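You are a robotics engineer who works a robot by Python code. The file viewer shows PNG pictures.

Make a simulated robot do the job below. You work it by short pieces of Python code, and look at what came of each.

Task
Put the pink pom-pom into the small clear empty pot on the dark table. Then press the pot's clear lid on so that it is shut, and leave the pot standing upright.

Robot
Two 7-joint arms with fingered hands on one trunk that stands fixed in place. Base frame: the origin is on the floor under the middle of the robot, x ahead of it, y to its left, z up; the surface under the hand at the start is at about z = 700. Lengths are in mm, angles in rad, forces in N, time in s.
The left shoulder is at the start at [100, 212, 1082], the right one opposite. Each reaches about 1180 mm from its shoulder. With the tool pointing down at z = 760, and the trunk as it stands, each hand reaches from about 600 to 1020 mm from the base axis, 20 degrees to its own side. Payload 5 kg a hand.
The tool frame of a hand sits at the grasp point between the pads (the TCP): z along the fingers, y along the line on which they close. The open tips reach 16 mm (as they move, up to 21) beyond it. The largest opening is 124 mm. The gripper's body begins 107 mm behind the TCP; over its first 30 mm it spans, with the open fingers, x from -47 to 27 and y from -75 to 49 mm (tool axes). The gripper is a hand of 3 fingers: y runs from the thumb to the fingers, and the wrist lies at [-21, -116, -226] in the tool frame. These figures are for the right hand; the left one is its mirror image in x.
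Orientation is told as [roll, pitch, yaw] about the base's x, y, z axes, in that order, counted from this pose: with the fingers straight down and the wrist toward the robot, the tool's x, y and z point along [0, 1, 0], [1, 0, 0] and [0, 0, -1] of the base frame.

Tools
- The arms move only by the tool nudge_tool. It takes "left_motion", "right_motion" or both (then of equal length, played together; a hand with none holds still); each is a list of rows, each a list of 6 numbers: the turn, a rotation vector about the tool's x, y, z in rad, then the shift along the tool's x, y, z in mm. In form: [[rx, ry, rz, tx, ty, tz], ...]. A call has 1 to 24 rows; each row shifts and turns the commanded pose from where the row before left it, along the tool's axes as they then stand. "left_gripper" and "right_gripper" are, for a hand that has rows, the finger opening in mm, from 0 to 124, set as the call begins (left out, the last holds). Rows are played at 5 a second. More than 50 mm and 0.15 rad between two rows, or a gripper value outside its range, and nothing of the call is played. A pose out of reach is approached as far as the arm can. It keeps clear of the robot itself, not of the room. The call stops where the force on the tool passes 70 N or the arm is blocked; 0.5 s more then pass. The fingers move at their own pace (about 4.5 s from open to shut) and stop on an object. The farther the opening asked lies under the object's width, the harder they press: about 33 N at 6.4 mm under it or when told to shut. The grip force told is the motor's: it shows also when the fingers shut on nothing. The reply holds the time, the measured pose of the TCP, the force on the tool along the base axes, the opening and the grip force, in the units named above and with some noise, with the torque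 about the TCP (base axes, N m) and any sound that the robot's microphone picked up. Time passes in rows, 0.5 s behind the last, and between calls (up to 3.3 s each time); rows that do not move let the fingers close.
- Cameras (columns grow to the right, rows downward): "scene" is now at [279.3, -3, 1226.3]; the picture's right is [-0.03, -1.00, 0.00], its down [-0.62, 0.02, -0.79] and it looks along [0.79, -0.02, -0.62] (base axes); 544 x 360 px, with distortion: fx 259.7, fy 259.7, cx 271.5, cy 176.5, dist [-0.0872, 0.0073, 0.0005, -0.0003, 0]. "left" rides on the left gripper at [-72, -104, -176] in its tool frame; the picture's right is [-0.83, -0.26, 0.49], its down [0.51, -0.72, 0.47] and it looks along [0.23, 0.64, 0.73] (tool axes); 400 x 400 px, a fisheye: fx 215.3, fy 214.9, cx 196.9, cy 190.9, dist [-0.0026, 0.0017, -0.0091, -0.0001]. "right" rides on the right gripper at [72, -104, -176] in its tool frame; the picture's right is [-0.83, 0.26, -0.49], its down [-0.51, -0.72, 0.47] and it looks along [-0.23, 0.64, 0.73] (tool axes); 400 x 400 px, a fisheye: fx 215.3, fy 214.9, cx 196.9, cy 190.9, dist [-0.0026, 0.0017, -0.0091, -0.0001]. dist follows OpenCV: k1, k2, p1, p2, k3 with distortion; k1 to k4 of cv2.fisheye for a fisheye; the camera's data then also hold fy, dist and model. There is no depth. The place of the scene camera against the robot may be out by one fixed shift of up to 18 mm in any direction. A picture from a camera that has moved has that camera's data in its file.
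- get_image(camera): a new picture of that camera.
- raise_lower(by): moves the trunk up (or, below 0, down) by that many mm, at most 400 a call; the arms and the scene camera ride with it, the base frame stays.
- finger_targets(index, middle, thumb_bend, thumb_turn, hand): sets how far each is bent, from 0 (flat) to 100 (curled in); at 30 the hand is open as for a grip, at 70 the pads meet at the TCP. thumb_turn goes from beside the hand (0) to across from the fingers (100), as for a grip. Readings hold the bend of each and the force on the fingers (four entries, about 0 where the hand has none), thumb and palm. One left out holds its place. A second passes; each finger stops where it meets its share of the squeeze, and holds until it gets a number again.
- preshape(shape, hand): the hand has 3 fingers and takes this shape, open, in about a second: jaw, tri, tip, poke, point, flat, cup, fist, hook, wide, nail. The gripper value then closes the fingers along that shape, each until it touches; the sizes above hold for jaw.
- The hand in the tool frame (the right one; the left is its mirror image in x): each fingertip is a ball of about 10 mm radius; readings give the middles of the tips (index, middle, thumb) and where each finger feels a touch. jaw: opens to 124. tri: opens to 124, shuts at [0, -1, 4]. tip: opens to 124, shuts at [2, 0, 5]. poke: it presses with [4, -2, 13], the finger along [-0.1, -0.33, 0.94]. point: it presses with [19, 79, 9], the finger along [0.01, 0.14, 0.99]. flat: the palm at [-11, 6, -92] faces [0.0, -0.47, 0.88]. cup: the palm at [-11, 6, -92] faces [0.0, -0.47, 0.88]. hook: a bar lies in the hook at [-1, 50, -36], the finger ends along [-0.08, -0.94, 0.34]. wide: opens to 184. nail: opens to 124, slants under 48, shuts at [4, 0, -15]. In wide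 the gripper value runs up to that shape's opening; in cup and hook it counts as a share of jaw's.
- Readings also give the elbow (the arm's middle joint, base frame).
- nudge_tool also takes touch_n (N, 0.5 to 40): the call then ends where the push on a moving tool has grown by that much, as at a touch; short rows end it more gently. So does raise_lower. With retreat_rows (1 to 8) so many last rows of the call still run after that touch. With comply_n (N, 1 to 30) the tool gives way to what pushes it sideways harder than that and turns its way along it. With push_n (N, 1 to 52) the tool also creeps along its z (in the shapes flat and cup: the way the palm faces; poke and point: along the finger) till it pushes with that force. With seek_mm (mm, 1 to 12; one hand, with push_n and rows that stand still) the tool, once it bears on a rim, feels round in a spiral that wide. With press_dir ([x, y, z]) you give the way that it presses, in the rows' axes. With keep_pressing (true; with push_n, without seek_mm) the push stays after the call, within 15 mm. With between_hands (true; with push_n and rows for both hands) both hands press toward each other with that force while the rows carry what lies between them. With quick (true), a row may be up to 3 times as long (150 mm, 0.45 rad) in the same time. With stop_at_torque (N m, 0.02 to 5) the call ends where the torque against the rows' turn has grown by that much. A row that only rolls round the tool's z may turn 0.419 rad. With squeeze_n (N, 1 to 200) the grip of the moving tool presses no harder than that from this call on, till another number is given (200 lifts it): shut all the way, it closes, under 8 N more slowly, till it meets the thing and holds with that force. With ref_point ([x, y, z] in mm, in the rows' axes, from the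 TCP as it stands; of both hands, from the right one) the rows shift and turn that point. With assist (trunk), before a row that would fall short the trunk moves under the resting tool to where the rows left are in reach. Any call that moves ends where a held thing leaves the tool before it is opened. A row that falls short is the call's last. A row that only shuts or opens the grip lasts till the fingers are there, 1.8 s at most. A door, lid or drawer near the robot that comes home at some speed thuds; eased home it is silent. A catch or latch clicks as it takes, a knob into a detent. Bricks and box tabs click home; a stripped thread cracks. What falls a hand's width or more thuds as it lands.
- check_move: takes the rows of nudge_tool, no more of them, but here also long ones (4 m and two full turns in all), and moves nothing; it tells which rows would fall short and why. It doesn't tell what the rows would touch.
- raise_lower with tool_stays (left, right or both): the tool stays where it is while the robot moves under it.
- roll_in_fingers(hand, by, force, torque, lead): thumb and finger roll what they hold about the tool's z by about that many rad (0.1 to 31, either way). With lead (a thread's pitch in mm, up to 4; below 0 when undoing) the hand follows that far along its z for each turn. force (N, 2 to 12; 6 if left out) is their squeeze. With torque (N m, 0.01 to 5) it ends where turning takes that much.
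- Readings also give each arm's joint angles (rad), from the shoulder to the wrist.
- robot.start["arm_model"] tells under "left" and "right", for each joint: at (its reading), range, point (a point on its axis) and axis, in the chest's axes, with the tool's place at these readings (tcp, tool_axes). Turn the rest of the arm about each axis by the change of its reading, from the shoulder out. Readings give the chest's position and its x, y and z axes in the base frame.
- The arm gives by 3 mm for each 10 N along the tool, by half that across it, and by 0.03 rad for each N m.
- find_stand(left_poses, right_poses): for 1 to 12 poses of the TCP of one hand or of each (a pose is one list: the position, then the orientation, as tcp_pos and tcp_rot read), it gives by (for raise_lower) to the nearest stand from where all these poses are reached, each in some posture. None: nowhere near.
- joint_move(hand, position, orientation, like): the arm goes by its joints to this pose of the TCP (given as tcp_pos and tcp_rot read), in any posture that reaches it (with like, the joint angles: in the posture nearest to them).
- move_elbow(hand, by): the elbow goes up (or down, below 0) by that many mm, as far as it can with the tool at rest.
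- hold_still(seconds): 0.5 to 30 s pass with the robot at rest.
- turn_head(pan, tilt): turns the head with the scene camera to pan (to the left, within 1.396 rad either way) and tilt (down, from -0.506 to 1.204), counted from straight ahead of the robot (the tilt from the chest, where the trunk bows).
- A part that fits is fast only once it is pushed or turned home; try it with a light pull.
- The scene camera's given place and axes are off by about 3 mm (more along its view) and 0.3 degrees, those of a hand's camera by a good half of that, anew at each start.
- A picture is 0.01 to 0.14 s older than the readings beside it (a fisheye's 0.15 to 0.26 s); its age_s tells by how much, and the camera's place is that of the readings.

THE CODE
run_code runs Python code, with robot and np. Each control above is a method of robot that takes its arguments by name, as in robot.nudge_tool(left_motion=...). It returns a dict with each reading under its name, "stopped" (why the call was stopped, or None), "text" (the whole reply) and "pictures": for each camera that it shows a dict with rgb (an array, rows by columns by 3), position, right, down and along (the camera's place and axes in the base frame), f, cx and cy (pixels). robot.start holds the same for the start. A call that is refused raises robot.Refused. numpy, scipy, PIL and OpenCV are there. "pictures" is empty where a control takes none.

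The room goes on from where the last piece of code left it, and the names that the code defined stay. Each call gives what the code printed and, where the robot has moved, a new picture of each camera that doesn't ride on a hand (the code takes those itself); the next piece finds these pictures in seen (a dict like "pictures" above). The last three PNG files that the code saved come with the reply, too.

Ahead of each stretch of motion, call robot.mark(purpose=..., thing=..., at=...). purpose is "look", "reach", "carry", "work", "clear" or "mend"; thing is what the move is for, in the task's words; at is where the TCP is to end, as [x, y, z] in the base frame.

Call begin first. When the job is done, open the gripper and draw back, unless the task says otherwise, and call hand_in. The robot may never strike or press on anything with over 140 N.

Request:
begin()

```text
The code runs in /workdir/runs/start0.
t: 0.0
left_tcp_pos: [681.5, 246.9, 989.3]
left_tcp_rot: [0.0, -0.001, 0.001]
left_contact_force: [0.4, -0.2, 0.4]
left_wrist_torque: [0.02, 0.0, 0.02]
left_grip_width: 123.6
left_finger_force: 0.0
left_shape: jaw
left_bend: [30.0, 30.0, 30.0, 97.0]
left_finger forces: [0.0, 0.0, 0.1, 0.0, 0.0, 0.0]
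left_fingertips: [[-8.7, 71.2, 3.4], [16.2, 71.2, 5.5], [-0.5, -72.3, 2.5]]
left_joint angles: [1.552, 0.735, -0.374, 2.189, 0.883, -2.011, 0.738]
left_elbow: [409.1, 524.6, 890.0]
right_tcp_pos: [588.2, -383.8, 960.0]
right_tcp_rot: [0.001, -0.001, 0.0]
right_contact_force: [-1.0, -0.2, -0.1]
right_wrist_torque: [0.0, -0.02, -0.01]
right_grip_width: 123.6
right_finger_force: 0.0
right_shape: jaw
right_bend: [30.0, 30.0, 30.0, 97.0]
right_finger forces: [0.1, 0.1, 0.0, 0.1, 0.1, 0.0]
right_fingertips: [[8.9, 71.0, 4.4], [-15.4, 72.2, 5.0], [0.1, -72.0, 2.0]]
right_joint angles: [0.59, 1.646, 0.278, 2.328, 1.319, -1.232, 0.836]
right_elbow: [134.3, -687.9, 1124.6]
trunk travel left (down, up): [-271.0, 292.0]
chest position: [83.2, -0.6, 1094.3]
chest axes: [[0.8054, 0.0002, -0.5927], [-0.0002, 1.0, 0.0], [0.5927, 0.0001, 0.8054]]
head pan, tilt: [-0.031, 0.665]
at 0 s; pictures: scene
```

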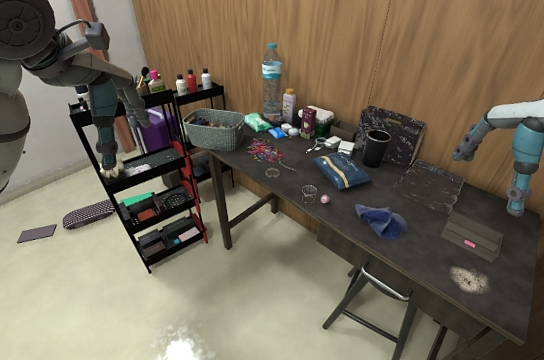

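```python
from PIL import Image
import cv2, json
print(robot.start.keys())
P=robot.start['pictures']['scene']
print({k:v for k,v in P.items() if k!='rgb'})
im=Image.fromarray(P['rgb']); print(im.size)
im.crop((220,120,400,240)).resize((1260,840),Image.BICUBIC).save('a.png')
for c in ['left','right']:
    r=robot.get_image(camera=c)
    p=r['pictures'][c]
    print({k:v for k,v in p.items() if k!='rgb'})
    Image.fromarray(p['rgb']).resize((800,800),Image.BICUBIC).save(c+'.png')
print(robot.start['arm_model'])
```

```text
dict_keys(['stopped', 'text', 't', 'left_tcp_pos', 'left_tcp_rot', 'left_contact_force', 'left_wrist_torque', 'left_grip_width', 'left_finger_force', 'left_shape', 'left_bend', 'left_finger forces', 'left_fingertips', 'left_joint angles', 'left_elbow', 'right_tcp_pos', 'right_tcp_rot', 'right_contact_force', 'right_wrist_torque', 'right_grip_width', 'right_finger_force', 'right_shape', 'right_bend', 'right_finger forces', 'right_fingertips', 'right_joint angles', 'right_elbow', 'trunk travel left (down, up)', 'chest position', 'chest axes', 'head pan, tilt', 'pictures', 'arm_model'])
{'position': array([ 279.3,   -3. , 1226.3]), 'right': array([-0.0309, -0.9995,  0.    ]), 'down': array([-0.6164,  0.0191, -0.7872]), 'along': array([ 0.7868, -0.0243, -0.6167]), 'f': 259.7, 'cx': 271.5, 'cy': 176.5, 'fy': 259.7, 'dist': array([-0.0872,  0.0073,  0.0005, -0.0003,  0.    ]), 'model': 'radial', 'age_s': 0.032}
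(544, 360)
{'position': array([ 576.9,  173.2, 1165.1]), 'right': array([-0.2609, -0.8305, -0.4921]), 'down': array([-0.7218,  0.5064, -0.4719]), 'along': array([ 0.641 ,  0.2321, -0.7315]), 'f': 215.3, 'cx': 196.9, 'cy': 190.9, 'fy': 214.9, 'dist': array([-0.0026,  0.0017, -0.0091, -0.0001]), 'model': 'fisheye', 'age_s': 0.201}
{'position': array([ 484.3, -311. , 1136.6]), 'right': array([ 0.2625, -0.8305,  0.4914]), 'down': array([-0.7219, -0.5069, -0.4711]), 'along': array([ 0.6403, -0.2311, -0.7325]), 'f': 215.3, 'cx': 196.9, 'cy': 190.9, 'fy': 214.9, 'dist': array([-0.0026,  0.0017, -0.0091, -0.0001]), 'model': 'fisheye', 'age_s': 0.215}
{'left': {'at': [1.5523, 0.73531, -0.37385, 2.18777, 0.88349, -2.0101, 0.73862], 'range': [[-1.15192, 2.96706], [-0.40143, 2.56563], [-2.56563, 2.56563], [0.03491, 2.51327], [-2.86234, 2.86234], [-2.00713, 2.00713], [-3.00197, 3.00197]], 'point': [[20.0, 127.9, 0.0], [20.0, 211.7, 0.0], [126.4, 308.0, -2.0], [384.1, 522.9, 26.7], [380.9, 450.9, 153.4], [316.3, 268.0, 382.6], [368.9, 268.0, 366.9]], 'axis': [[0.0, -1.0, 0.0], [0.0184, 0.0, 0.9998], [-0.7415, -0.6709, 0.0137], [0.6177, -0.6903, -0.3767], [0.2152, 0.6091, -0.7633], [-0.1928, -0.7397, -0.6447], [-0.958, -0.0003, 0.2868]], 'slides': [False, False, False, False, False, False, False], 'tcp': [543.1, 246.7, 269.6], 'tool_axes': [[-0.0004, 1.0, -0.0004], [0.8056, 0.0006, 0.5925], [0.5925, -0.0001, -0.8056]]}, 'right': {'at': [0.58957, 1.6455, 0.27698, 2.32792, 1.31912, -1.23203, 0.83584], 'range': [[-1.15192, 2.96706], [-0.40143, 2.56563], [-2.56563, 2.56563], [0.03491, 2.51327], [-2.86234, 2.86234], [-2.00713, 2.00713], [-3.00197, 3.00197]], 'point': [[20.0, -128.0, 0.0], [20.0, -211.7, 0.0], [14.0, -354.9, 8.9], [23.4, -688.1, 57.0], [108.9, -614.7, 149.6], [258.8, -404.6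, 303.0], [311.5, -404.6, 287.3]], 'axis': [[0.0, -1.0, 0.0], [-0.8311, 0.0, -0.5561], [-0.0415, -0.9972, 0.062], [-0.7606, 0.0718, 0.6452], [0.4993, 0.6998, 0.5109], [0.2123, -0.6705, 0.7109], [0.9582, 0.0001, -0.2861]], 'slides': [False, False, False, False, False, False, False], 'tcp': [485.8, -383.2, 190.1], 'tool_axes': [[-0.0001, 1.0, 0.0], [0.8051, 0.0001, 0.5931], [0.5931, 0.0, -0.8051]]}}
at 0 s; pictures: a.png, left.png, right.png
```

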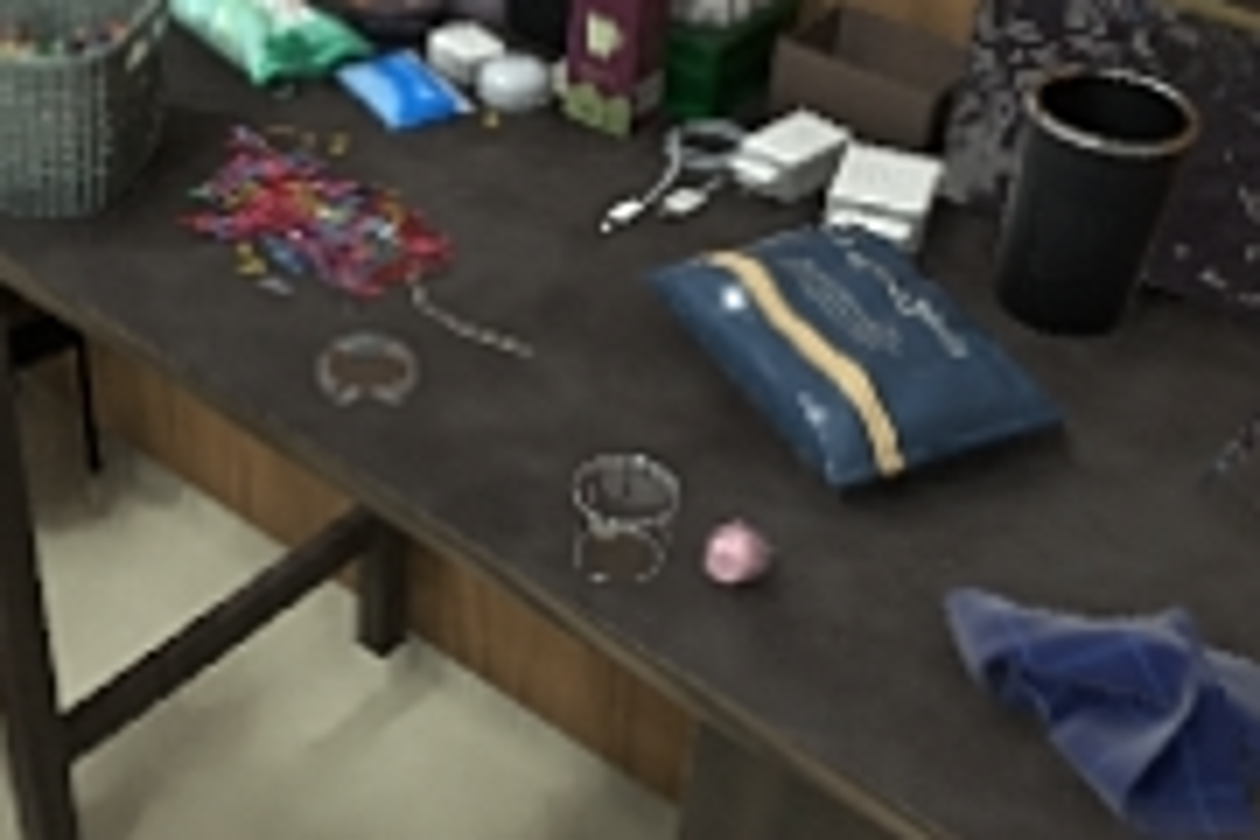

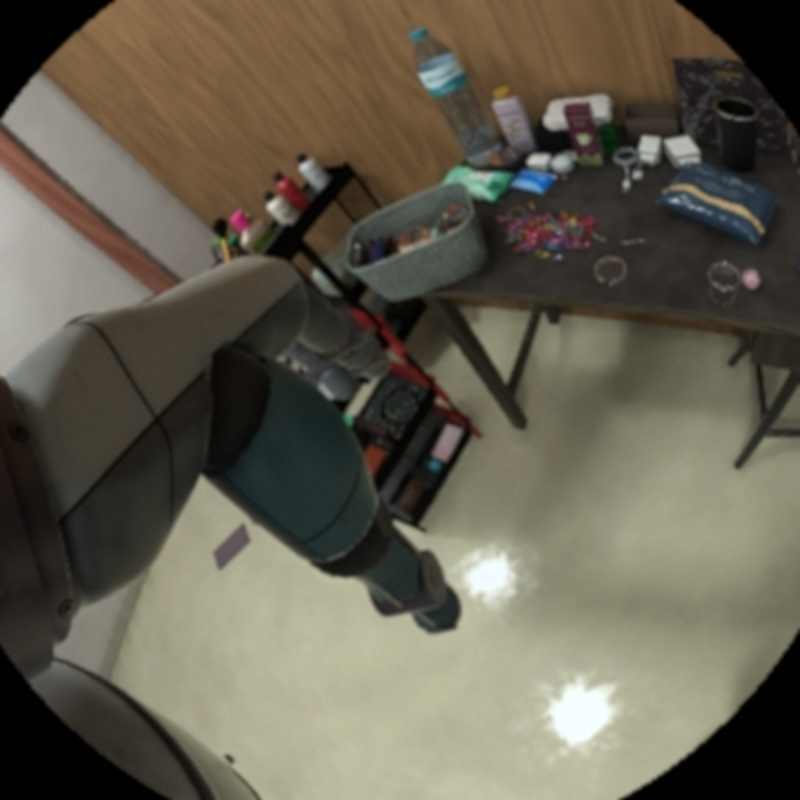

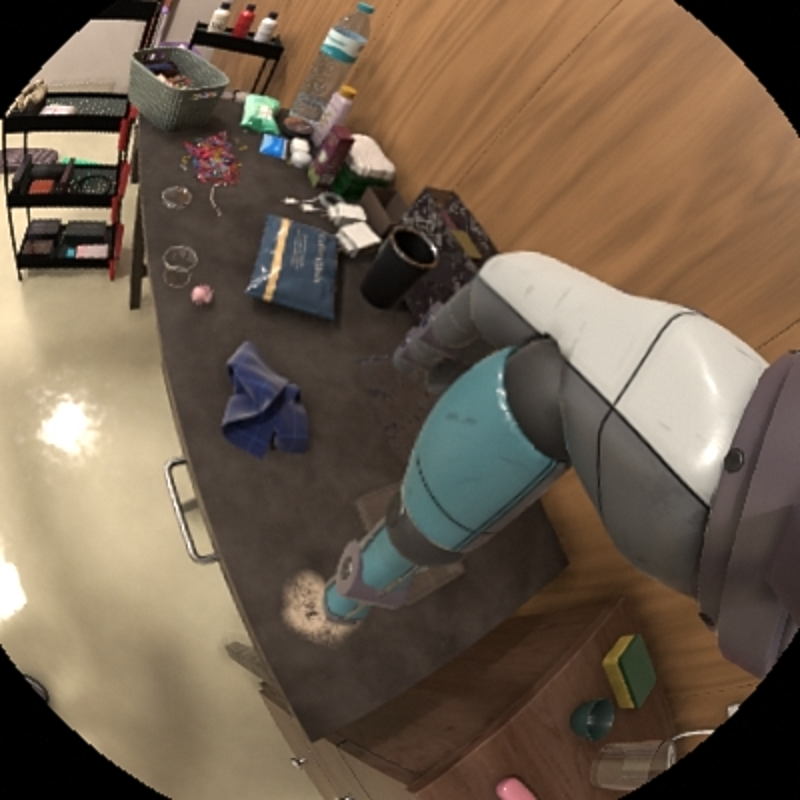

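```python
def ray(p,u,v):
    K=np.array([[p['f'],0,p['cx']],[0,p['fy'],p['cy']],[0,0,1.]])
    pt=np.array([[[u,v]]],float)
    if p['model']=='fisheye':
        n=cv2.fisheye.undistortPoints(pt,K,np.array(p['dist'],float).reshape(4,1))[0,0]
    else:
        n=cv2.undistortPointsIter(pt,K,np.array(p['dist'],float),None,None,(3,100,1e-9))[0,0]
    d=n[0]*p['right']+n[1]*p['down']+p['along']
    return np.array(p['position'],float),d/np.linalg.norm(d)
def proj(p,X):
    X=np.atleast_2d(np.array(X,float))-p['position']
    c=np.stack([X@p['right'],X@p['down'],X@p['along']],1)
    d=p['dist']
    if p['model']=='fisheye':
        r=np.hypot(c[:,0],c[:,1]); th=np.arctan2(r,c[:,2])
        td=th*(1+d[0]*th**2+d[1]*th**4+d[2]*th**6+d[3]*th**8)
        x=c[:,0]/r*td;y=c[:,1]/r*td
    else:
        a=c[:,0]/c[:,2];b=c[:,1]/c[:,2];r2=a*a+b*b
        k=1+d[0]*r2+d[1]*r2**2+d[4]*r2**3
        x=a*k+2*d[2]*a*b+d[3]*(r2+2*a*a);y=b*k+d[2]*(r2+2*b*b)+2*d[3]*a*b
    return np.stack([x*p['f']+p['cx'],y*p['fy']+p['cy']],1)
def onz(p,u,v,z):
    o,d=ray(p,u,v); return o+d*(z-o[2])/d[2]
def tri(rays):
    A=np.zeros((3,3));b=np.zeros(3)
    for o,d in rays:
        M=np.eye(3)-np.outer(d,d);A+=M;b+=M@o
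    X=np.linalg.solve(A,b)
    return X,[round(float(np.linalg.norm(np.cross(X-o,d))),1) for o,d in rays]
def avg(c,n=8):
    ims=[];ps=[]
    for i in range(n):
        p=robot.get_image(camera=c)['pictures'][c]; ims.append(p['rgb'].astype(float)); ps.append(p)
    q=dict(p); q['rgb']=np.mean(ims,0)
    for k in ['position','right','down','along']: q[k]=np.mean([x[k] for x in ps],0)
    return q
def crop(p,u,v,h,name=None,S=None,gain=1.0,gam=1.0,marks=None):
    S=S or max(1,int(900//(2*h)))
    u0=int(round(u))-h;v0=int(round(v))-h
    M=np.array([[S,0,-u0*S+(S-1)/2],[0,S,-v0*S+(S-1)/2]],float)
    a=cv2.warpAffine(p['rgb'].astype(np.float32),M,(2*h*S,2*h*S),flags=cv2.INTER_CUBIC)
    a=(np.clip(a/255*gain,0,1)**gam*255).astype(np.uint8).copy()
    st=5 if h<=25 else 10 if h<=60 else 20
    for x in range(u0,u0+2*h):
        if x%st==0:
            X=int((x-u0)*S+(S-1)/2); cv2.line(a,(X,0),(X,8),(255,255,0),1); cv2.putText(a,str(x),(X-12,22),0,0.4,(255,255,0),1)
    for y in range(v0,v0+2*h):
        if y%st==0:
            Y=int((y-v0)*S+(S-1)/2); cv2.line(a,(0,Y),(8,Y),(255,255,0),1); cv2.putText(a,str(y),(10,Y+4),0,0.4,(255,255,0),1)
    if marks is not None:
        for pts,col in marks:
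            for q in proj(p,pts):
                cv2.circle(a,(int((q[0]-u0)*S+(S-1)/2),int((q[1]-v0)*S+(S-1)/2)),1,col,-1)
    if name: Image.fromarray(a).save(name)
    return a
S0=avg('scene');L0=avg('left');R0=avg('right')
crop(S0,298,188,40,'s.png',gain=1.6)
crop(L0,340,138,50,'l.png',gain=1.6)
crop(R0,92,124,40,'r.png',gain=1.6)
print(robot.get_image(camera='scene')['t'] if 't' in robot.get_image(camera='scene') else None)
```

```text
None
at 0 s; pictures: s.png, l.png, r.png
```

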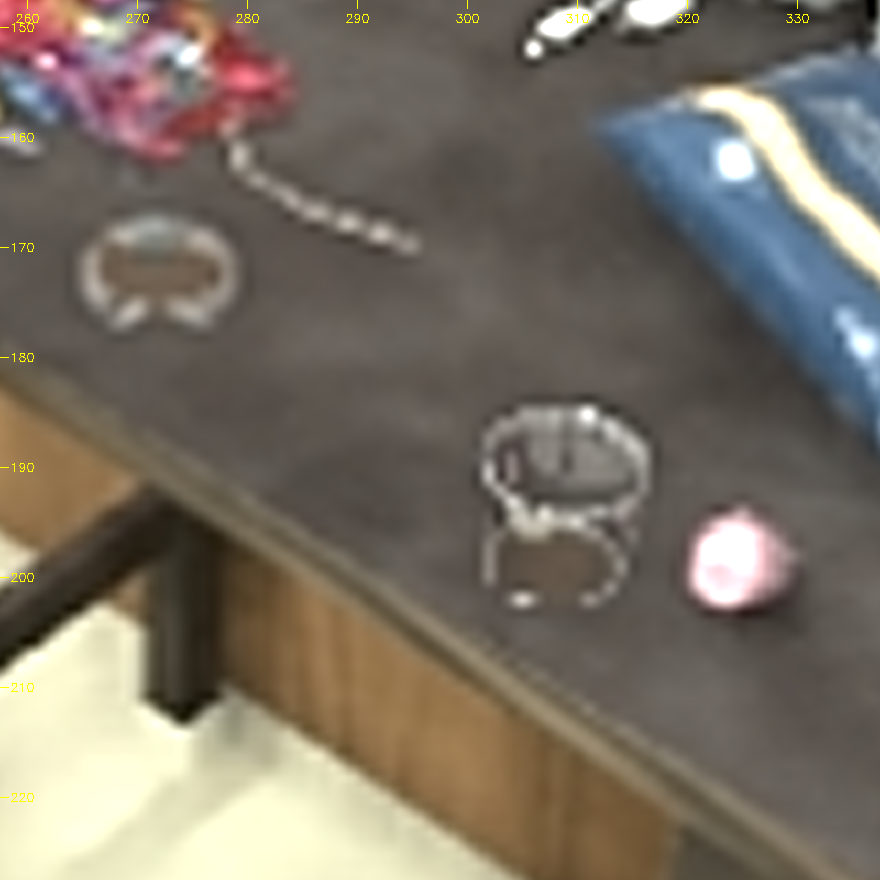

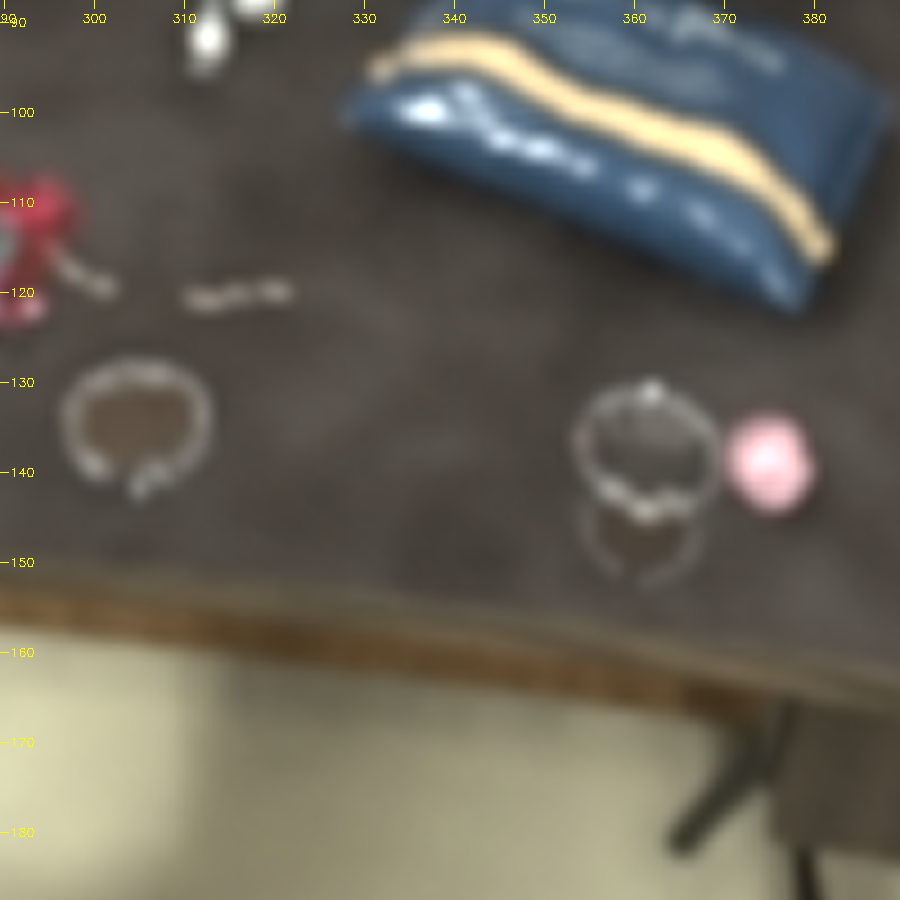

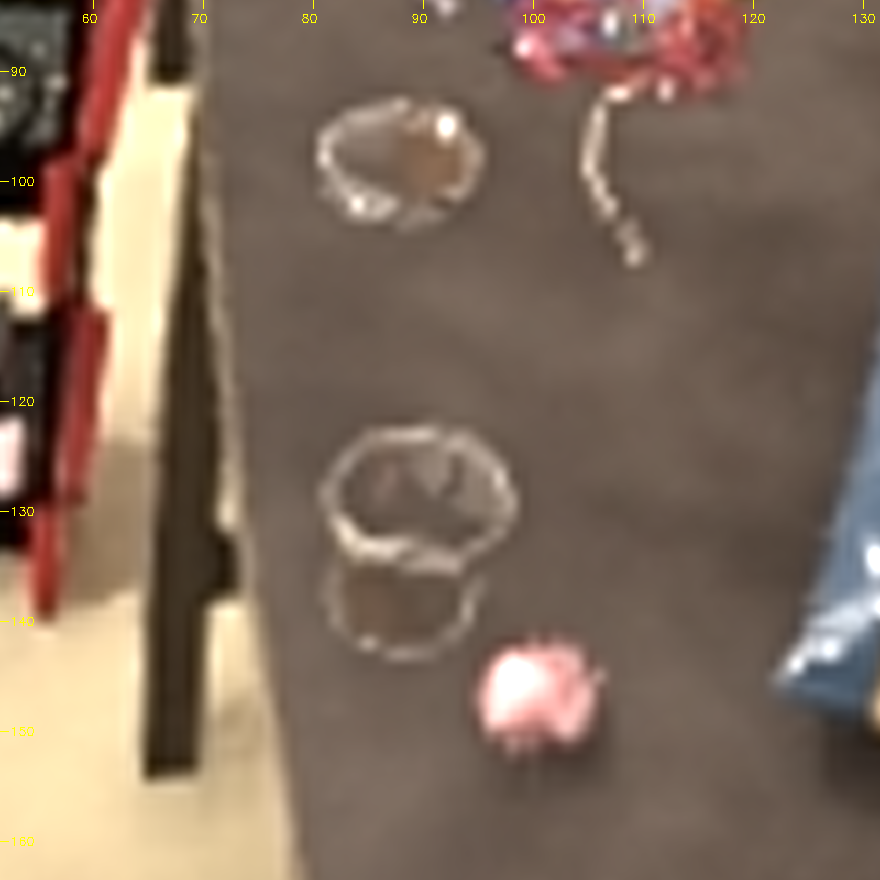

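```python
obs={'pom':[(324.6,198.5),(375,139),(100.3,146.6)],
'rim':[(309,189.7),(361.3,137.5),(89.6,128.6)],
'base':[(308,198.5),(360.8,146.5),(88,138)],
'lid':[(272,172),(304.7,134.7),(87.8,98)],
'chain':[(295,169.7),(321,120),(109.2,107)]}
for k,v in obs.items():
    rs=[ray(p,*x) for p,x in zip([S0,L0,R0],v)]
    print(k,tri(rs),tri(rs[1:]))
    X=tri(rs[1:])[0]
    print('   ',proj(S0,X), [np.linalg.norm(X-p['position']).round() for p in [S0,L0,R0]])
```

```text
pom (array([ 808.79806025, -170.54224963,  722.36479308]), [4.9, 3.1, 2.6]) (array([ 808.39629938, -171.46440441,  718.53724348]), [0.8, 0.8])
    [[325.07641685 201.30319216]] [np.float64(752.0), np.float64(610.0), np.float64(547.0)]
rim (array([ 820.91004924, -125.02908222,  746.06567381]), [4.9, 2.4, 3.0]) (array([ 820.60783406, -125.45918404,  742.3265994 ]), [0.1, 0.1])
    [[309.14557659 192.5292042 ]] [np.float64(736.0), np.float64(572.0), np.float64(550.0)]
base (array([ 819.90382555, -125.56886604,  712.90258008]), [5.4, 2.7, 3.3]) (array([ 819.53840659, -126.34758153,  708.66747298]), [0.1, 0.1])
    [[308.44626544 201.5035769 ]] [np.float64(758.0), np.float64(597.0), np.float64(574.0)]
lid (array([944.89378558, -26.29115898, 715.89637861]), [5.7, 2.5, 3.6]) (array([945.00696279, -26.83095467, 711.68054668]), [0.1, 0.1])
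    [[272.50231265 174.7449359 ]] [np.float64(842.0), np.float64(617.0), np.float64(688.0)]
chain (array([ 959.88706692, -100.50550999,  713.65733447]), [4.6, 2.2, 2.8]) (array([ 960.25621986, -100.14164707,  710.08794104]), [0.4, 0.4])
    [[294.54129069 171.88529214]] [np.float64(860.0), np.float64(655.0), np.float64(673.0)]
at 0 s; pictures: none, as the robot has not moved
```

```python
from scipy.spatial.transform import Rotation as Rot, Slerp
from scipy.interpolate import CubicSpline, PchipInterpolator
B0=np.array([[0,1,0],[1,0,0],[0,0,-1.]]).T
def RM(rpy): return Rot.from_euler('xyz',rpy).as_matrix()@B0
def rows_from(poses):
    out=[]
    for (p0,r0),(p1,r1) in zip(poses[:-1],poses[1:]):
        out.append([float(x) for x in np.r_[Rot.from_matrix(r0.T@r1).as_rotvec(), r0.T@(p1-p0)]])
    return out
def bez(ctrl,s):
    c=[np.array(x,float) for x in ctrl]
    while len(c)>1: c=[a*(1-s)+b*s for a,b in zip(c[:-1],c[1:])]
    return c[0]
def path(p0,rpy0,ctrl,rpy1,n):
    pts=[p0]+list(ctrl)
    ss=np.linspace(0,1,400); C=np.array([bez(pts,s) for s in ss]); L=np.r_[0,np.cumsum(np.linalg.norm(np.diff(C,axis=0),axis=1))]
    sl=Slerp([0,1],Rot.from_matrix([RM(rpy0),RM(rpy1)]))
    poses=[]
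    for i in range(n+1):
        t=i/n; e=0.5-0.5*np.cos(np.pi*t)
        s=np.interp(e*L[-1],L,ss) if L[-1]>1e-6 else e
        poses.append((bez(pts,s),sl(min(1,max(0,e))).as_matrix()))
    return rows_from(poses)
def show(r,h='right'):
    print('t',r.get('t'),'stopped',r['stopped'])
    for k in ['tcp_pos','tcp_rot','contact_force','wrist_torque','grip_width','finger_force','bend','finger forces','fingertips','joint angles','elbow']:
        print(' ',k,r.get(h+'_'+k))
    for k in r:
        if k not in robot.start: print(' *',k,r[k])
def tips(r,h='right'):
    return np.array(r[h+'_tcp_pos'])+np.array(r[h+'_fingertips'])@RM(r[h+'_tcp_rot']).T
st=robot.start
for yaw in [-0.4,-0.25]:
    rows=path(st['right_tcp_pos'],st['right_tcp_rot'],[[790,-190,930],[809,-168,800]],[0,0,yaw],14)
    rows2=rows+path([809,-168,800],[0,0,yaw],[[809,-168,728]],[0,0,yaw],3)+path([809,-168,728],[0,0,yaw],[[945,-27,728]],[0,0,0.2],2)
    print(np.abs(np.array(rows)).max(0))
    print(robot.check_move(right_motion=rows2)['text'])
```

```text
[8.75209237e-05 1.32025108e-04 4.45042350e-02 3.11634205e+01
 2.40687131e+01 2.34898925e+01]
right hand would fall short: row 19 (row 19: joint 1, 2 at its end (1 is at the shoulder); short by 69.0 mm and 0.209 rad; another posture of the arm reaches the last pose; with assist the robot looks for a place from which the rows are in reach)
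right fingertips at the last pose, as now bent (base frame): [[1012.0, -4.0, 723.0], [1018.0, -28.0, 722.0], [874.0, -41.0, 725.0]]
[9.67728154e-05 1.24587930e-04 2.78151677e-02 2.97428234e+01
 2.52867055e+01 2.34899134e+01]
right hand would fall short: row 19 (row 19: joint 1, 2 at its end (1 is at the shoulder); short by 63.0 mm and 0.14 rad; another posture of the arm reaches the last pose; with assist the robot looks for a place from which the rows are in reach)
right fingertips at the last pose, as now bent (base frame): [[1012.0, -4.0, 723.0], [1018.0, -28.0, 722.0], [873.0, -41.0, 725.0]]
at 0 s; pictures: scene
```

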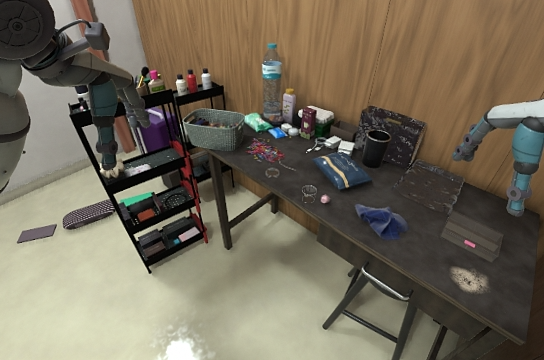

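```python
def chk(h,wps,start=None):
    s=start or st
    p,r=s[h+'_tcp_pos'],s[h+'_tcp_rot'];rows=[]
    for q,rr,n in wps:
        rows+=path(p,r,[q],rr,n);p,r=q,rr
    return robot.check_move(**{h+'_motion':rows})['text'].split('\n')[0]
for yaw in [-0.4,0,0.4,0.8]:
    print('R',yaw,chk('right',[([809,-168,800],[0,0,-.3],6),([809,-168,728],[0,0,-.3],2),([820,-125,780],[0,0,-.3],2),([945,-27,780],[0,0,yaw],4),([945,-27,724],[0,0,yaw],2),([820,-125,780],[0,0,yaw],4),([820,-125,750],[0,0,yaw],2)]))
for yaw in [0,-0.4,-0.7,-1.0]:
    print('L',yaw,chk('left',[([945,-27,800],[0,0,yaw],8),([945,-27,724],[0,0,yaw],2),([820,-125,780],[0,0,yaw],4),([820,-125,750],[0,0,yaw],2)]))
print(robot.find_stand(right_poses=[[809,-168,728,0,0,-.3],[945,-27,724,0,0,0.2],[820,-125,750,0,0,0.2]])['text'])
```

```text
R -0.4 right hand would fall short: row 12, 13, 14, 15, 16, 17, 18 (row 12: joint 2 at its end (1 is at the shoulder); short by 18.0 mm and 0.017 rad; another posture of the arm reaches the last pose; with assist the robot looks for a place from which the rows are in reach)
R 0 right hand would fall short: row 13, 14, 15, 16, 17, 18 (row 13: joint 2 at its end (1 is at the shoulder); short by 54.0 mm and 0.105 rad; another posture of the arm reaches the last pose; with assist the robot looks for a place from which the rows are in reach)
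R 0.4 right hand would fall short: row 13, 14, 15, 16, 17 (row 13: joint 2 at its end (1 is at the shoulder); short by 29.0 mm and 0.122 rad; another posture of the arm reaches the last pose; with assist the robot looks for a place from which the rows are in reach)
R 0.8 right hand would fall short: row 13, 14, 15, 16, 17 (row 13: joint 2 at its end (1 is at the shoulder); short by 16.0 mm and 0.105 rad; another posture of the arm reaches the last pose; with assist the robot looks for a place from which the rows are in reach)
L 0 every row is in reach
L -0.4 every row is in reach
L -0.7 every row is in reach
L -1.0 every row is in reach
by: -100.0
at 0 s; pictures: scene
```

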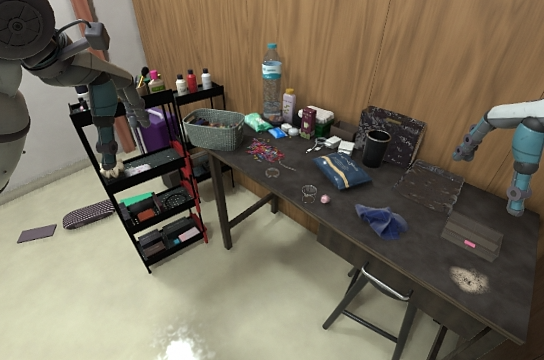

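```python
robot.mark(purpose='reach',thing='pink pom-pom',at=[809,-168,728])
rows=path(st['right_tcp_pos'],st['right_tcp_rot'],[[800,-178,920],[809,-168,795]],[0,0,-0.35],16)
r=robot.nudge_tool(right_motion=rows,right_gripper=52)
show(r);print(tips(r).round(1)); print(r['chest position'])
R1=avg('right');S1=avg('scene');L1=avg('left')
Image.fromarray(R1['rgb'].astype(np.uint8)).resize((1000,1000),Image.BICUBIC).save('r.png')
```

```text
t 3.6 stopped None
  tcp_pos [808.6, -165.8, 793.7]
  tcp_rot [-0.002, -0.002, -0.345]
  contact_force [-0.3, -0.2, -0.6]
  wrist_torque [0.0, 0.0, 0.01]
  grip_width 51.2
  finger_force 0.0
  bend [53.0, 53.0, 54.0, 100.0]
  finger forces [0.0, 0.0, 0.0, 0.1, 0.0, 0.1]
  fingertips [[8.8, 35.9, 5.1], [-15.2, 36.4, 5.2], [0.4, -36.4, 4.2]]
  joint angles [-0.606, 2.452, 1.002, 1.887, 1.011, -1.173, 1.726]
  elbow [474.0, -490.8, 1189.9]
 * right joints allow a turn about the tool's z of [0.698, -2.618]
[[ 845.4 -169.7  788.7]
 [ 837.7 -192.4  788.6]
 [ 774.5 -153.1  789.4]]
[83.3, -0.7, 1094.2]
at 4 s; pictures: scene, r.png
```

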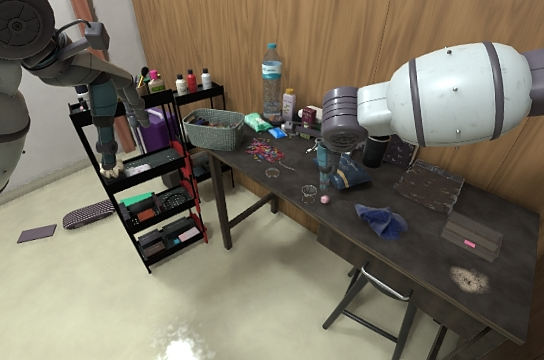

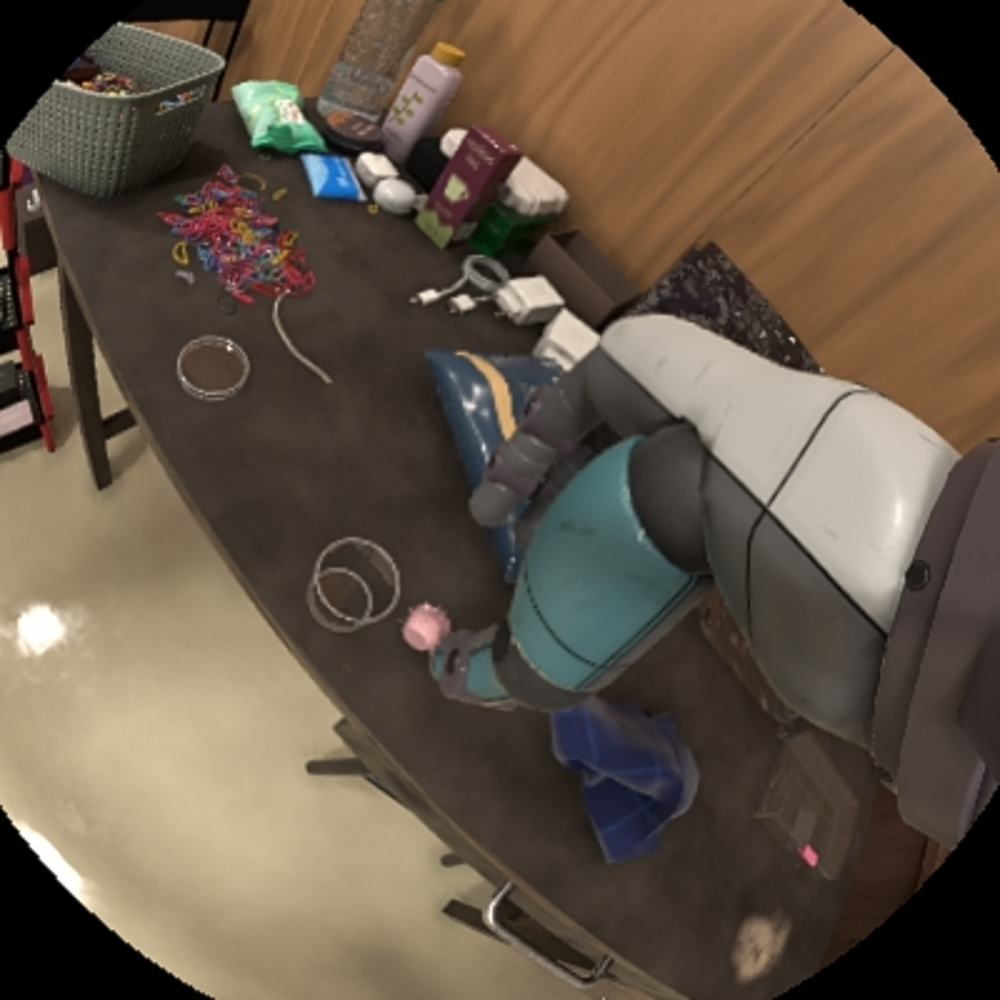

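```python
def circ(c,d,n=60):
    a=np.linspace(0,2*np.pi,n,endpoint=False); return np.array(c,float)+d/2*np.stack([np.cos(a),np.sin(a),0*a],1)
crop(R1,151,238,35,'a.png',gain=1.5)
crop(R1,85,147,22,'b.png',gain=1.5)
print(r['text'])
print(R1['position'])
```

```text
t: 3.6
left_tcp_pos: [681.6, 246.8, 989.3]
left_tcp_rot: [0.0, -0.001, 0.001]
left_contact_force: [0.8, -0.2, -0.4]
left_wrist_torque: [-0.01, 0.0, 0.0]
left_grip_width: 123.6
left_finger_force: 0.0
left_shape: jaw
left_bend: [30.0, 30.0, 30.0, 97.0]
left_finger forces: [0.0, 0.1, 0.0, 0.0, 0.0, 0.1]
left_fingertips: [[-8.7, 71.2, 3.4], [16.2, 71.2, 5.5], [-0.5, -72.3, 2.5]]
left_joint angles: [1.553, 0.735, -0.374, 2.189, 0.883, -2.011, 0.738]
left_elbow: [409.1, 524.6, 890.0]
right_tcp_pos: [808.6, -165.8, 793.7]
right_tcp_rot: [-0.002, -0.002, -0.345]
right_contact_force: [-0.3, -0.2, -0.6]
right_wrist_torque: [0.0, 0.0, 0.01]
right_grip_width: 51.2
right_finger_force: 0.0
right_shape: jaw
right_bend: [53.0, 53.0, 54.0, 100.0]
right_finger forces: [0.0, 0.0, 0.0, 0.1, 0.0, 0.1]
right_fingertips: [[8.8, 35.9, 5.1], [-15.2, 36.4, 5.2], [0.4, -36.4, 4.2]]
right_joint angles: [-0.606, 2.452, 1.002, 1.887, 1.011, -1.173, 1.726]
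right_elbow: [474.0, -490.8, 1189.9]
right joints allow a turn about the tool's z of: [0.698, -2.618]
trunk travel left (down, up): [-271.0, 292.0]
chest position: [83.3, -0.7, 1094.2]
chest axes: [[0.8053, 0.0001, -0.5928], [0.0, 1.0, 0.0001], [0.5928, -0.0001, 0.8053]]
head pan, tilt: [-0.031, 0.665]
[736.7 -63.6 970. ]
at 4 s; pictures: a.png, b.png
```

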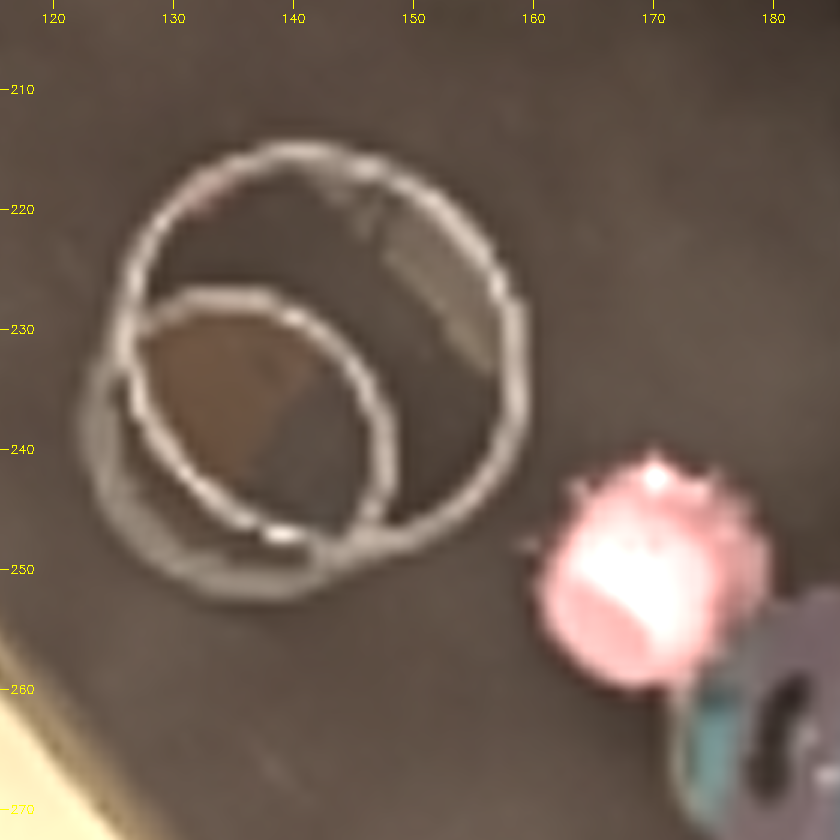

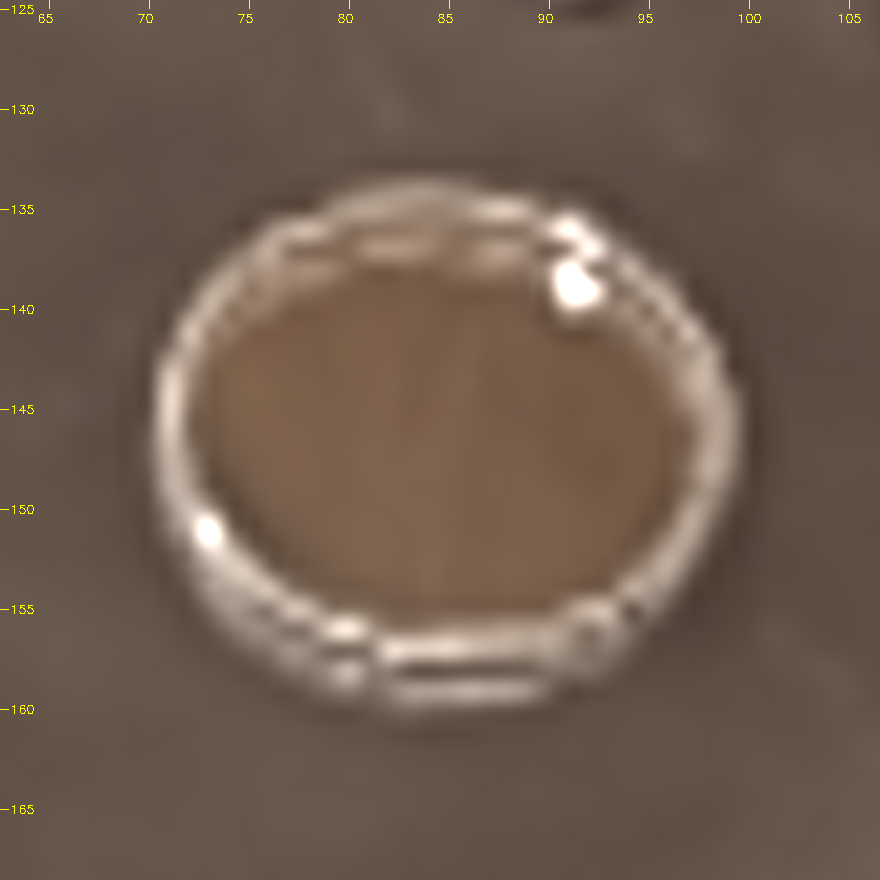

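```python
from scipy.ndimage import map_coordinates, gaussian_filter
from scipy.optimize import minimize, least_squares
def fitc(p,c,d,cap=150,sig=0.5,mask=None):
    g=gaussian_filter(np.minimum(p['rgb'].mean(2),cap),sig)
    def f(x):
        C=circ([x[0],x[1],c[2]],x[2],120)
        if mask is not None: C=C[mask]
        q=proj(p,C); return -map_coordinates(g,[q[:,1],q[:,0]],order=3).mean()
    x0=np.array([c[0],c[1],d])
    s=minimize(f,x0,method='Nelder-Mead',options=dict(initial_simplex=np.vstack([x0,x0+np.eye(3)*0.8]),xatol=0.02,fatol=0.01))
    return np.array([s.x[0],s.x[1],c[2]]),s.x[2],-s.fun
def toray(p,X):
    d=X-p['position'];return p['position'],d/np.linalg.norm(d)
o1={'pom':(169.7,250.8),'rim':(142.3,231.5),'base':(135.5,239.3),'lid':(84.8,146.8),'chain':(131.7,152.3)}
for k,v in obs.items():
    rs=[ray(L0,*v[1]),ray(R0,*v[2]),ray(R1,*o1[k])]
    print(k,tri(rs),tri(rs[1:])[0].round(1),tri([rs[0],rs[2]])[0].round(1))
for k,z,d in [('rim',742,40),('base',708,33),('lid',713,44)]:
    rs=[]
    for p,uv in [(L0,obs[k][1]),(R0,obs[k][2]),(R1,o1[k])]:
        c,dd,sc=fitc(p,onz(p,*uv,z),d); print(k,c.round(1),round(dd,1),round(sc)); rs.append(toray(p,c))
    print(tri(rs))
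```

```text
pom (array([ 811.46273742, -171.14397137,  716.68813423]), [3.2, 0.7, 3.5]) [ 814.4 -170.4  714. ] [ 812.9 -173.1  713.8]
rim (array([ 822.78540675, -125.22191202,  741.5227481 ]), [1.8, 1.3, 2.7]) [ 825.  -124.5  739.3] [ 823.5 -125.6  741.5]
base (array([ 822.57728852, -126.07896548,  707.28659988]), [2.6, 1.6, 3.7]) [ 825.6 -125.1  704.1] [ 823.8 -127.   706.4]
lid (array([946.05176235, -27.53150122, 711.72920087]), [0.9, 1.3, 2.1]) [944.2 -28.6 714.3] [948.9 -28.4 709. ]
chain (array([ 961.05310202, -100.89533303,  710.75382149]), [0.9, 1.7, 2.5]) [ 959.5 -101.4  712.8] [ 965.1 -102.8  707.2]
rim [ 819.6 -126.9  742. ] 40.0 76
rim [ 820.6 -125.4  742. ] 39.7 93
rim [ 825.8 -125.3  742. ] 39.8 110
(array([ 821.92510419, -125.74008412,  742.33769381]), [2.6, 1.3, 3.6])
base [ 819.5 -125.7  708. ] 31.5 61
base [ 820.5 -125.4  708. ] 33.6 82
base [ 826.4 -125.7  708. ] 32.5 97
(array([ 822.65305731, -125.71549558,  707.25830479]), [2.7, 1.6, 3.8])
lid [944.8 -27.1 713. ] 42.0 73
lid [943.6 -27.3 713. ] 41.9 96
lid [949.7 -27.9 713. ] 42.8 109
(array([946.05859772, -27.37947053, 713.09594671]), [1.0, 1.9, 2.9])
at 4 s; pictures: none, as the robot has not moved
```

```python
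g=robot.get_image(camera='right');print(g.keys(),g['text'])
R1b=avg('right')
print(R1b['position'],R1b['along'],R1['along'])
for k,z,d in [('rim',742,40),('base',708,33),('lid',713,44)]:
    c,dd,sc=fitc(R1b,onz(R1b,*o1[k],z),d); print(k,c.round(1),round(dd,1),round(sc))
def sph(p,c,rad,n=50):
    d=c-p['position'];d/=np.linalg.norm(d);a=np.cross(d,[0,0,1]);a/=np.linalg.norm(a);b=np.cross(d,a)
    t=np.linspace(0,2*np.pi,n,endpoint=False)[:,None]
    return c+rad*(np.cos(t)*a+np.sin(t)*b)
T=tips(r)
crop(R1b,190,235,55,'a.png',gain=1.7,marks=[(sph(R1b,t,10),(0,255,0)) for t in T])
S1=avg('scene');L1=avg('left')
crop(S1,322,180,30,'s.png',gain=1.7,marks=[(sph(S1,t,10),(0,255,0)) for t in T])
crop(L1,365,125,35,'l.png',gain=1.7,marks=[(sph(L1,t,10),(0,255,0)) for t in T])
```

```text
dict_keys(['stopped', 'text', 'taken', 'pictures']) taken
[736.7 -63.6 970. ] [ 0.5266 -0.4376 -0.7288] [ 0.5266 -0.4376 -0.7288]
rim [ 825.8 -125.3  742. ] 39.8 111
base [ 826.4 -125.7  708. ] 32.5 98
lid [949.7 -27.9 713. ] 42.8 110
at 4 s; pictures: a.png, s.png, l.png
```

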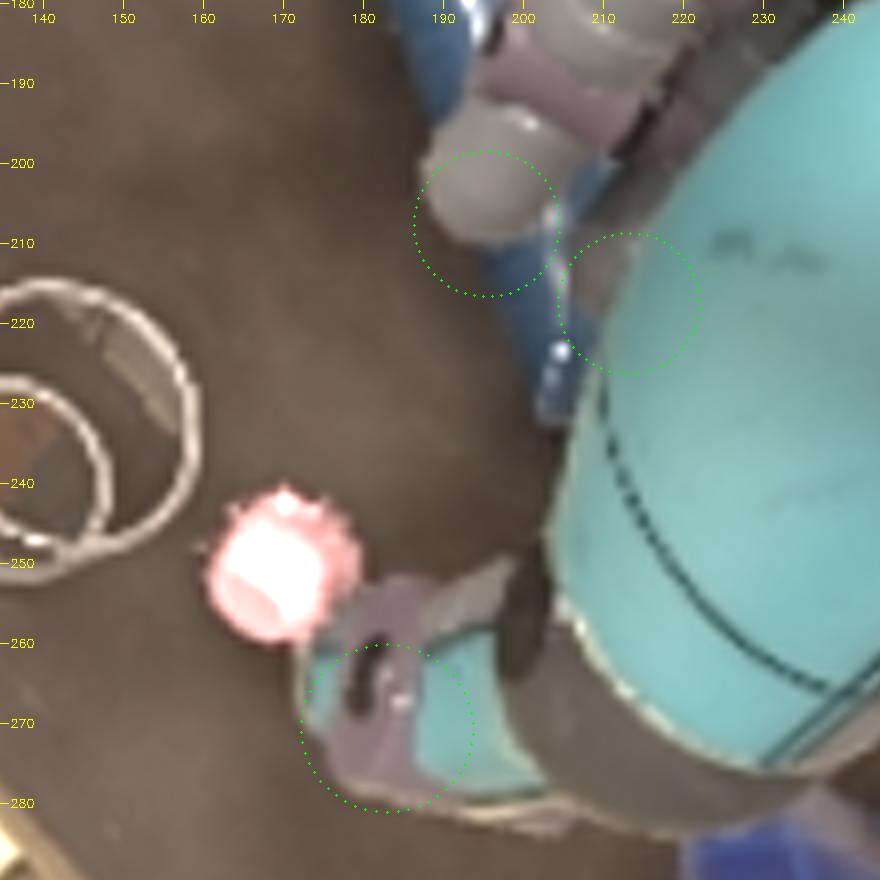

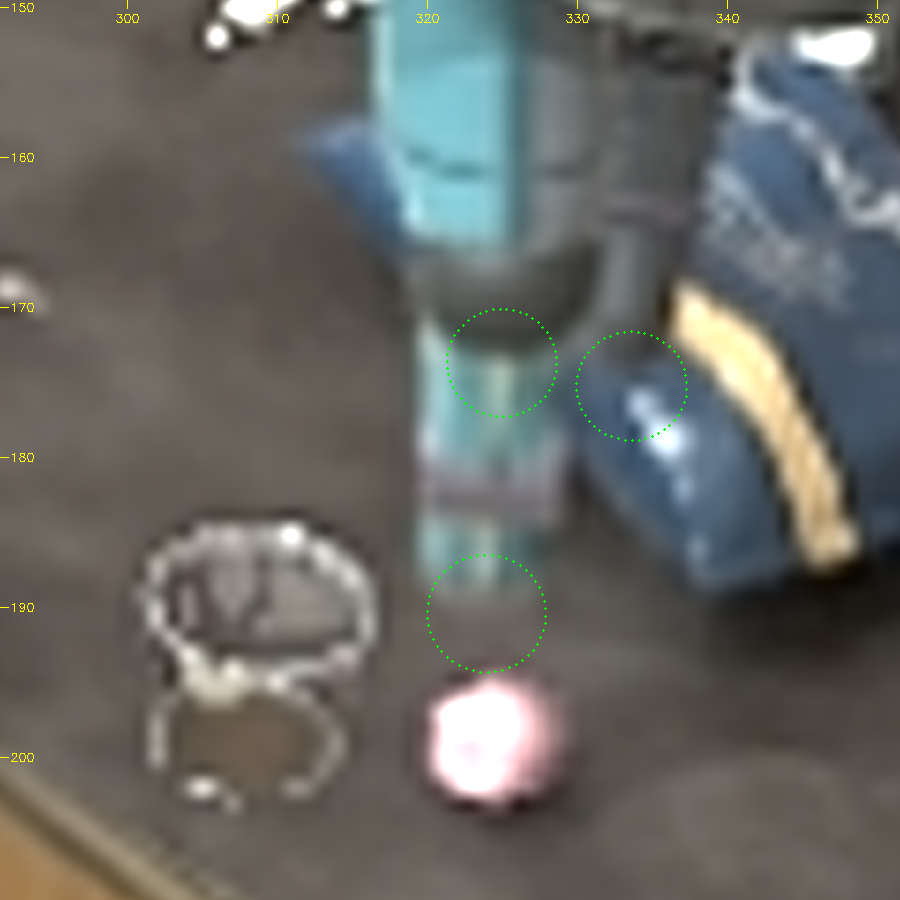

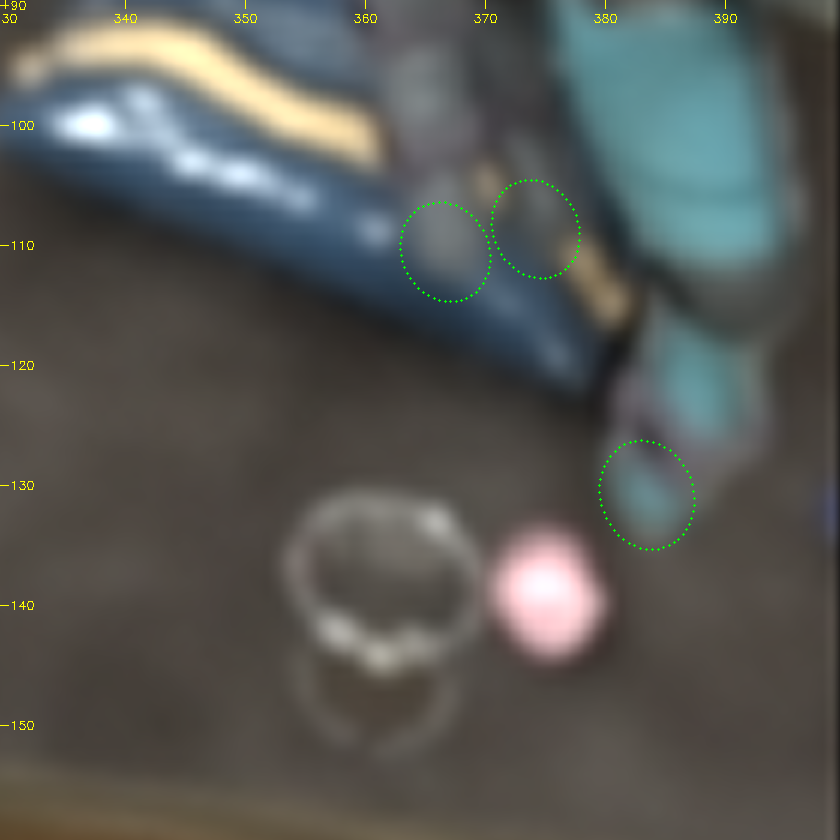

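```python
for uv in [(202.5,232.5),(198,215),(188,193),(170,141)]:
    print(onz(R1b,*uv,708).round(1),onz(R1b,*uv,720).round(1))
print(tri([ray(R1b,202.5,232.5),ray(R0,122,146),ray(L0,378,122)]))
print(onz(R1b,169.7,250.8,718))
```

```text
[ 853.  -227.6  708. ] [ 847.7 -220.1  720. ]
[ 881.5 -221.   708. ] [ 874.8 -213.8  720. ]
[ 917.4 -204.   708. ] [ 909.1 -197.6  720. ]
[1019.5 -168.1  708. ] [1006.5 -163.3  720. ]
(array([ 840.68807617, -216.55549931,  727.58646516]), [3.8, 0.7, 3.4])
[ 814.5073451  -169.70410359  718.        ]
at 4 s; pictures: none, as the robot has not moved
```

```python
cmdR=([809,-168,795],[0,0,-0.35])
robot.mark(purpose='reach',thing='pink pom-pom',at=[813,-167.5,724])
rows=path(r['right_tcp_pos'],r['right_tcp_rot'],[[813,-167.5,770],[813,-167.5,724]],[0,0,-0.29],12)
r=robot.nudge_tool(right_motion=rows,right_gripper=43,touch_n=4)
show(r);print(tips(r).round(1))
R2=avg('right');S2=avg('scene');L2=avg('left')
T=tips(r)
crop(R2,175,225,60,'a.png',gain=1.5,marks=[(sph(R2,t,10),(0,255,0)) for t in T])
crop(L2,365,135,35,'l.png',gain=1.7,marks=[(sph(L2,t,10),(0,255,0)) for t in T])
```

```text
t 7.1 stopped None
  tcp_pos [813.2, -169.8, 725.5]
  tcp_rot [0.002, 0.004, -0.292]
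  contact_force [-0.3, -0.4, -0.1]
  wrist_torque [0.0, 0.02, -0.03]
  grip_width 43.7
  finger_force 0.0
  bend [56.0, 56.0, 55.0, 100.0]
  finger forces [0.0, 0.1, 0.1, 0.0, 0.1, 0.1]
  fingertips [[8.0, 30.7, 5.4], [-15.3, 30.9, 5.5], [-0.2, -32.0, 3.6]]
  joint angles [-0.693, 2.466, 0.956, 1.847, 0.908, -1.075, 1.747]
  elbow [486.0, -486.4, 1155.7]
 * right joints allow a turn about the tool's z of [0.698, -0.873]
[[ 844.9 -171.   720. ]
 [ 838.4 -193.3  719.8]
 [ 782.5 -160.8  722. ]]
at 7 s; pictures: scene, a.png, l.png
```

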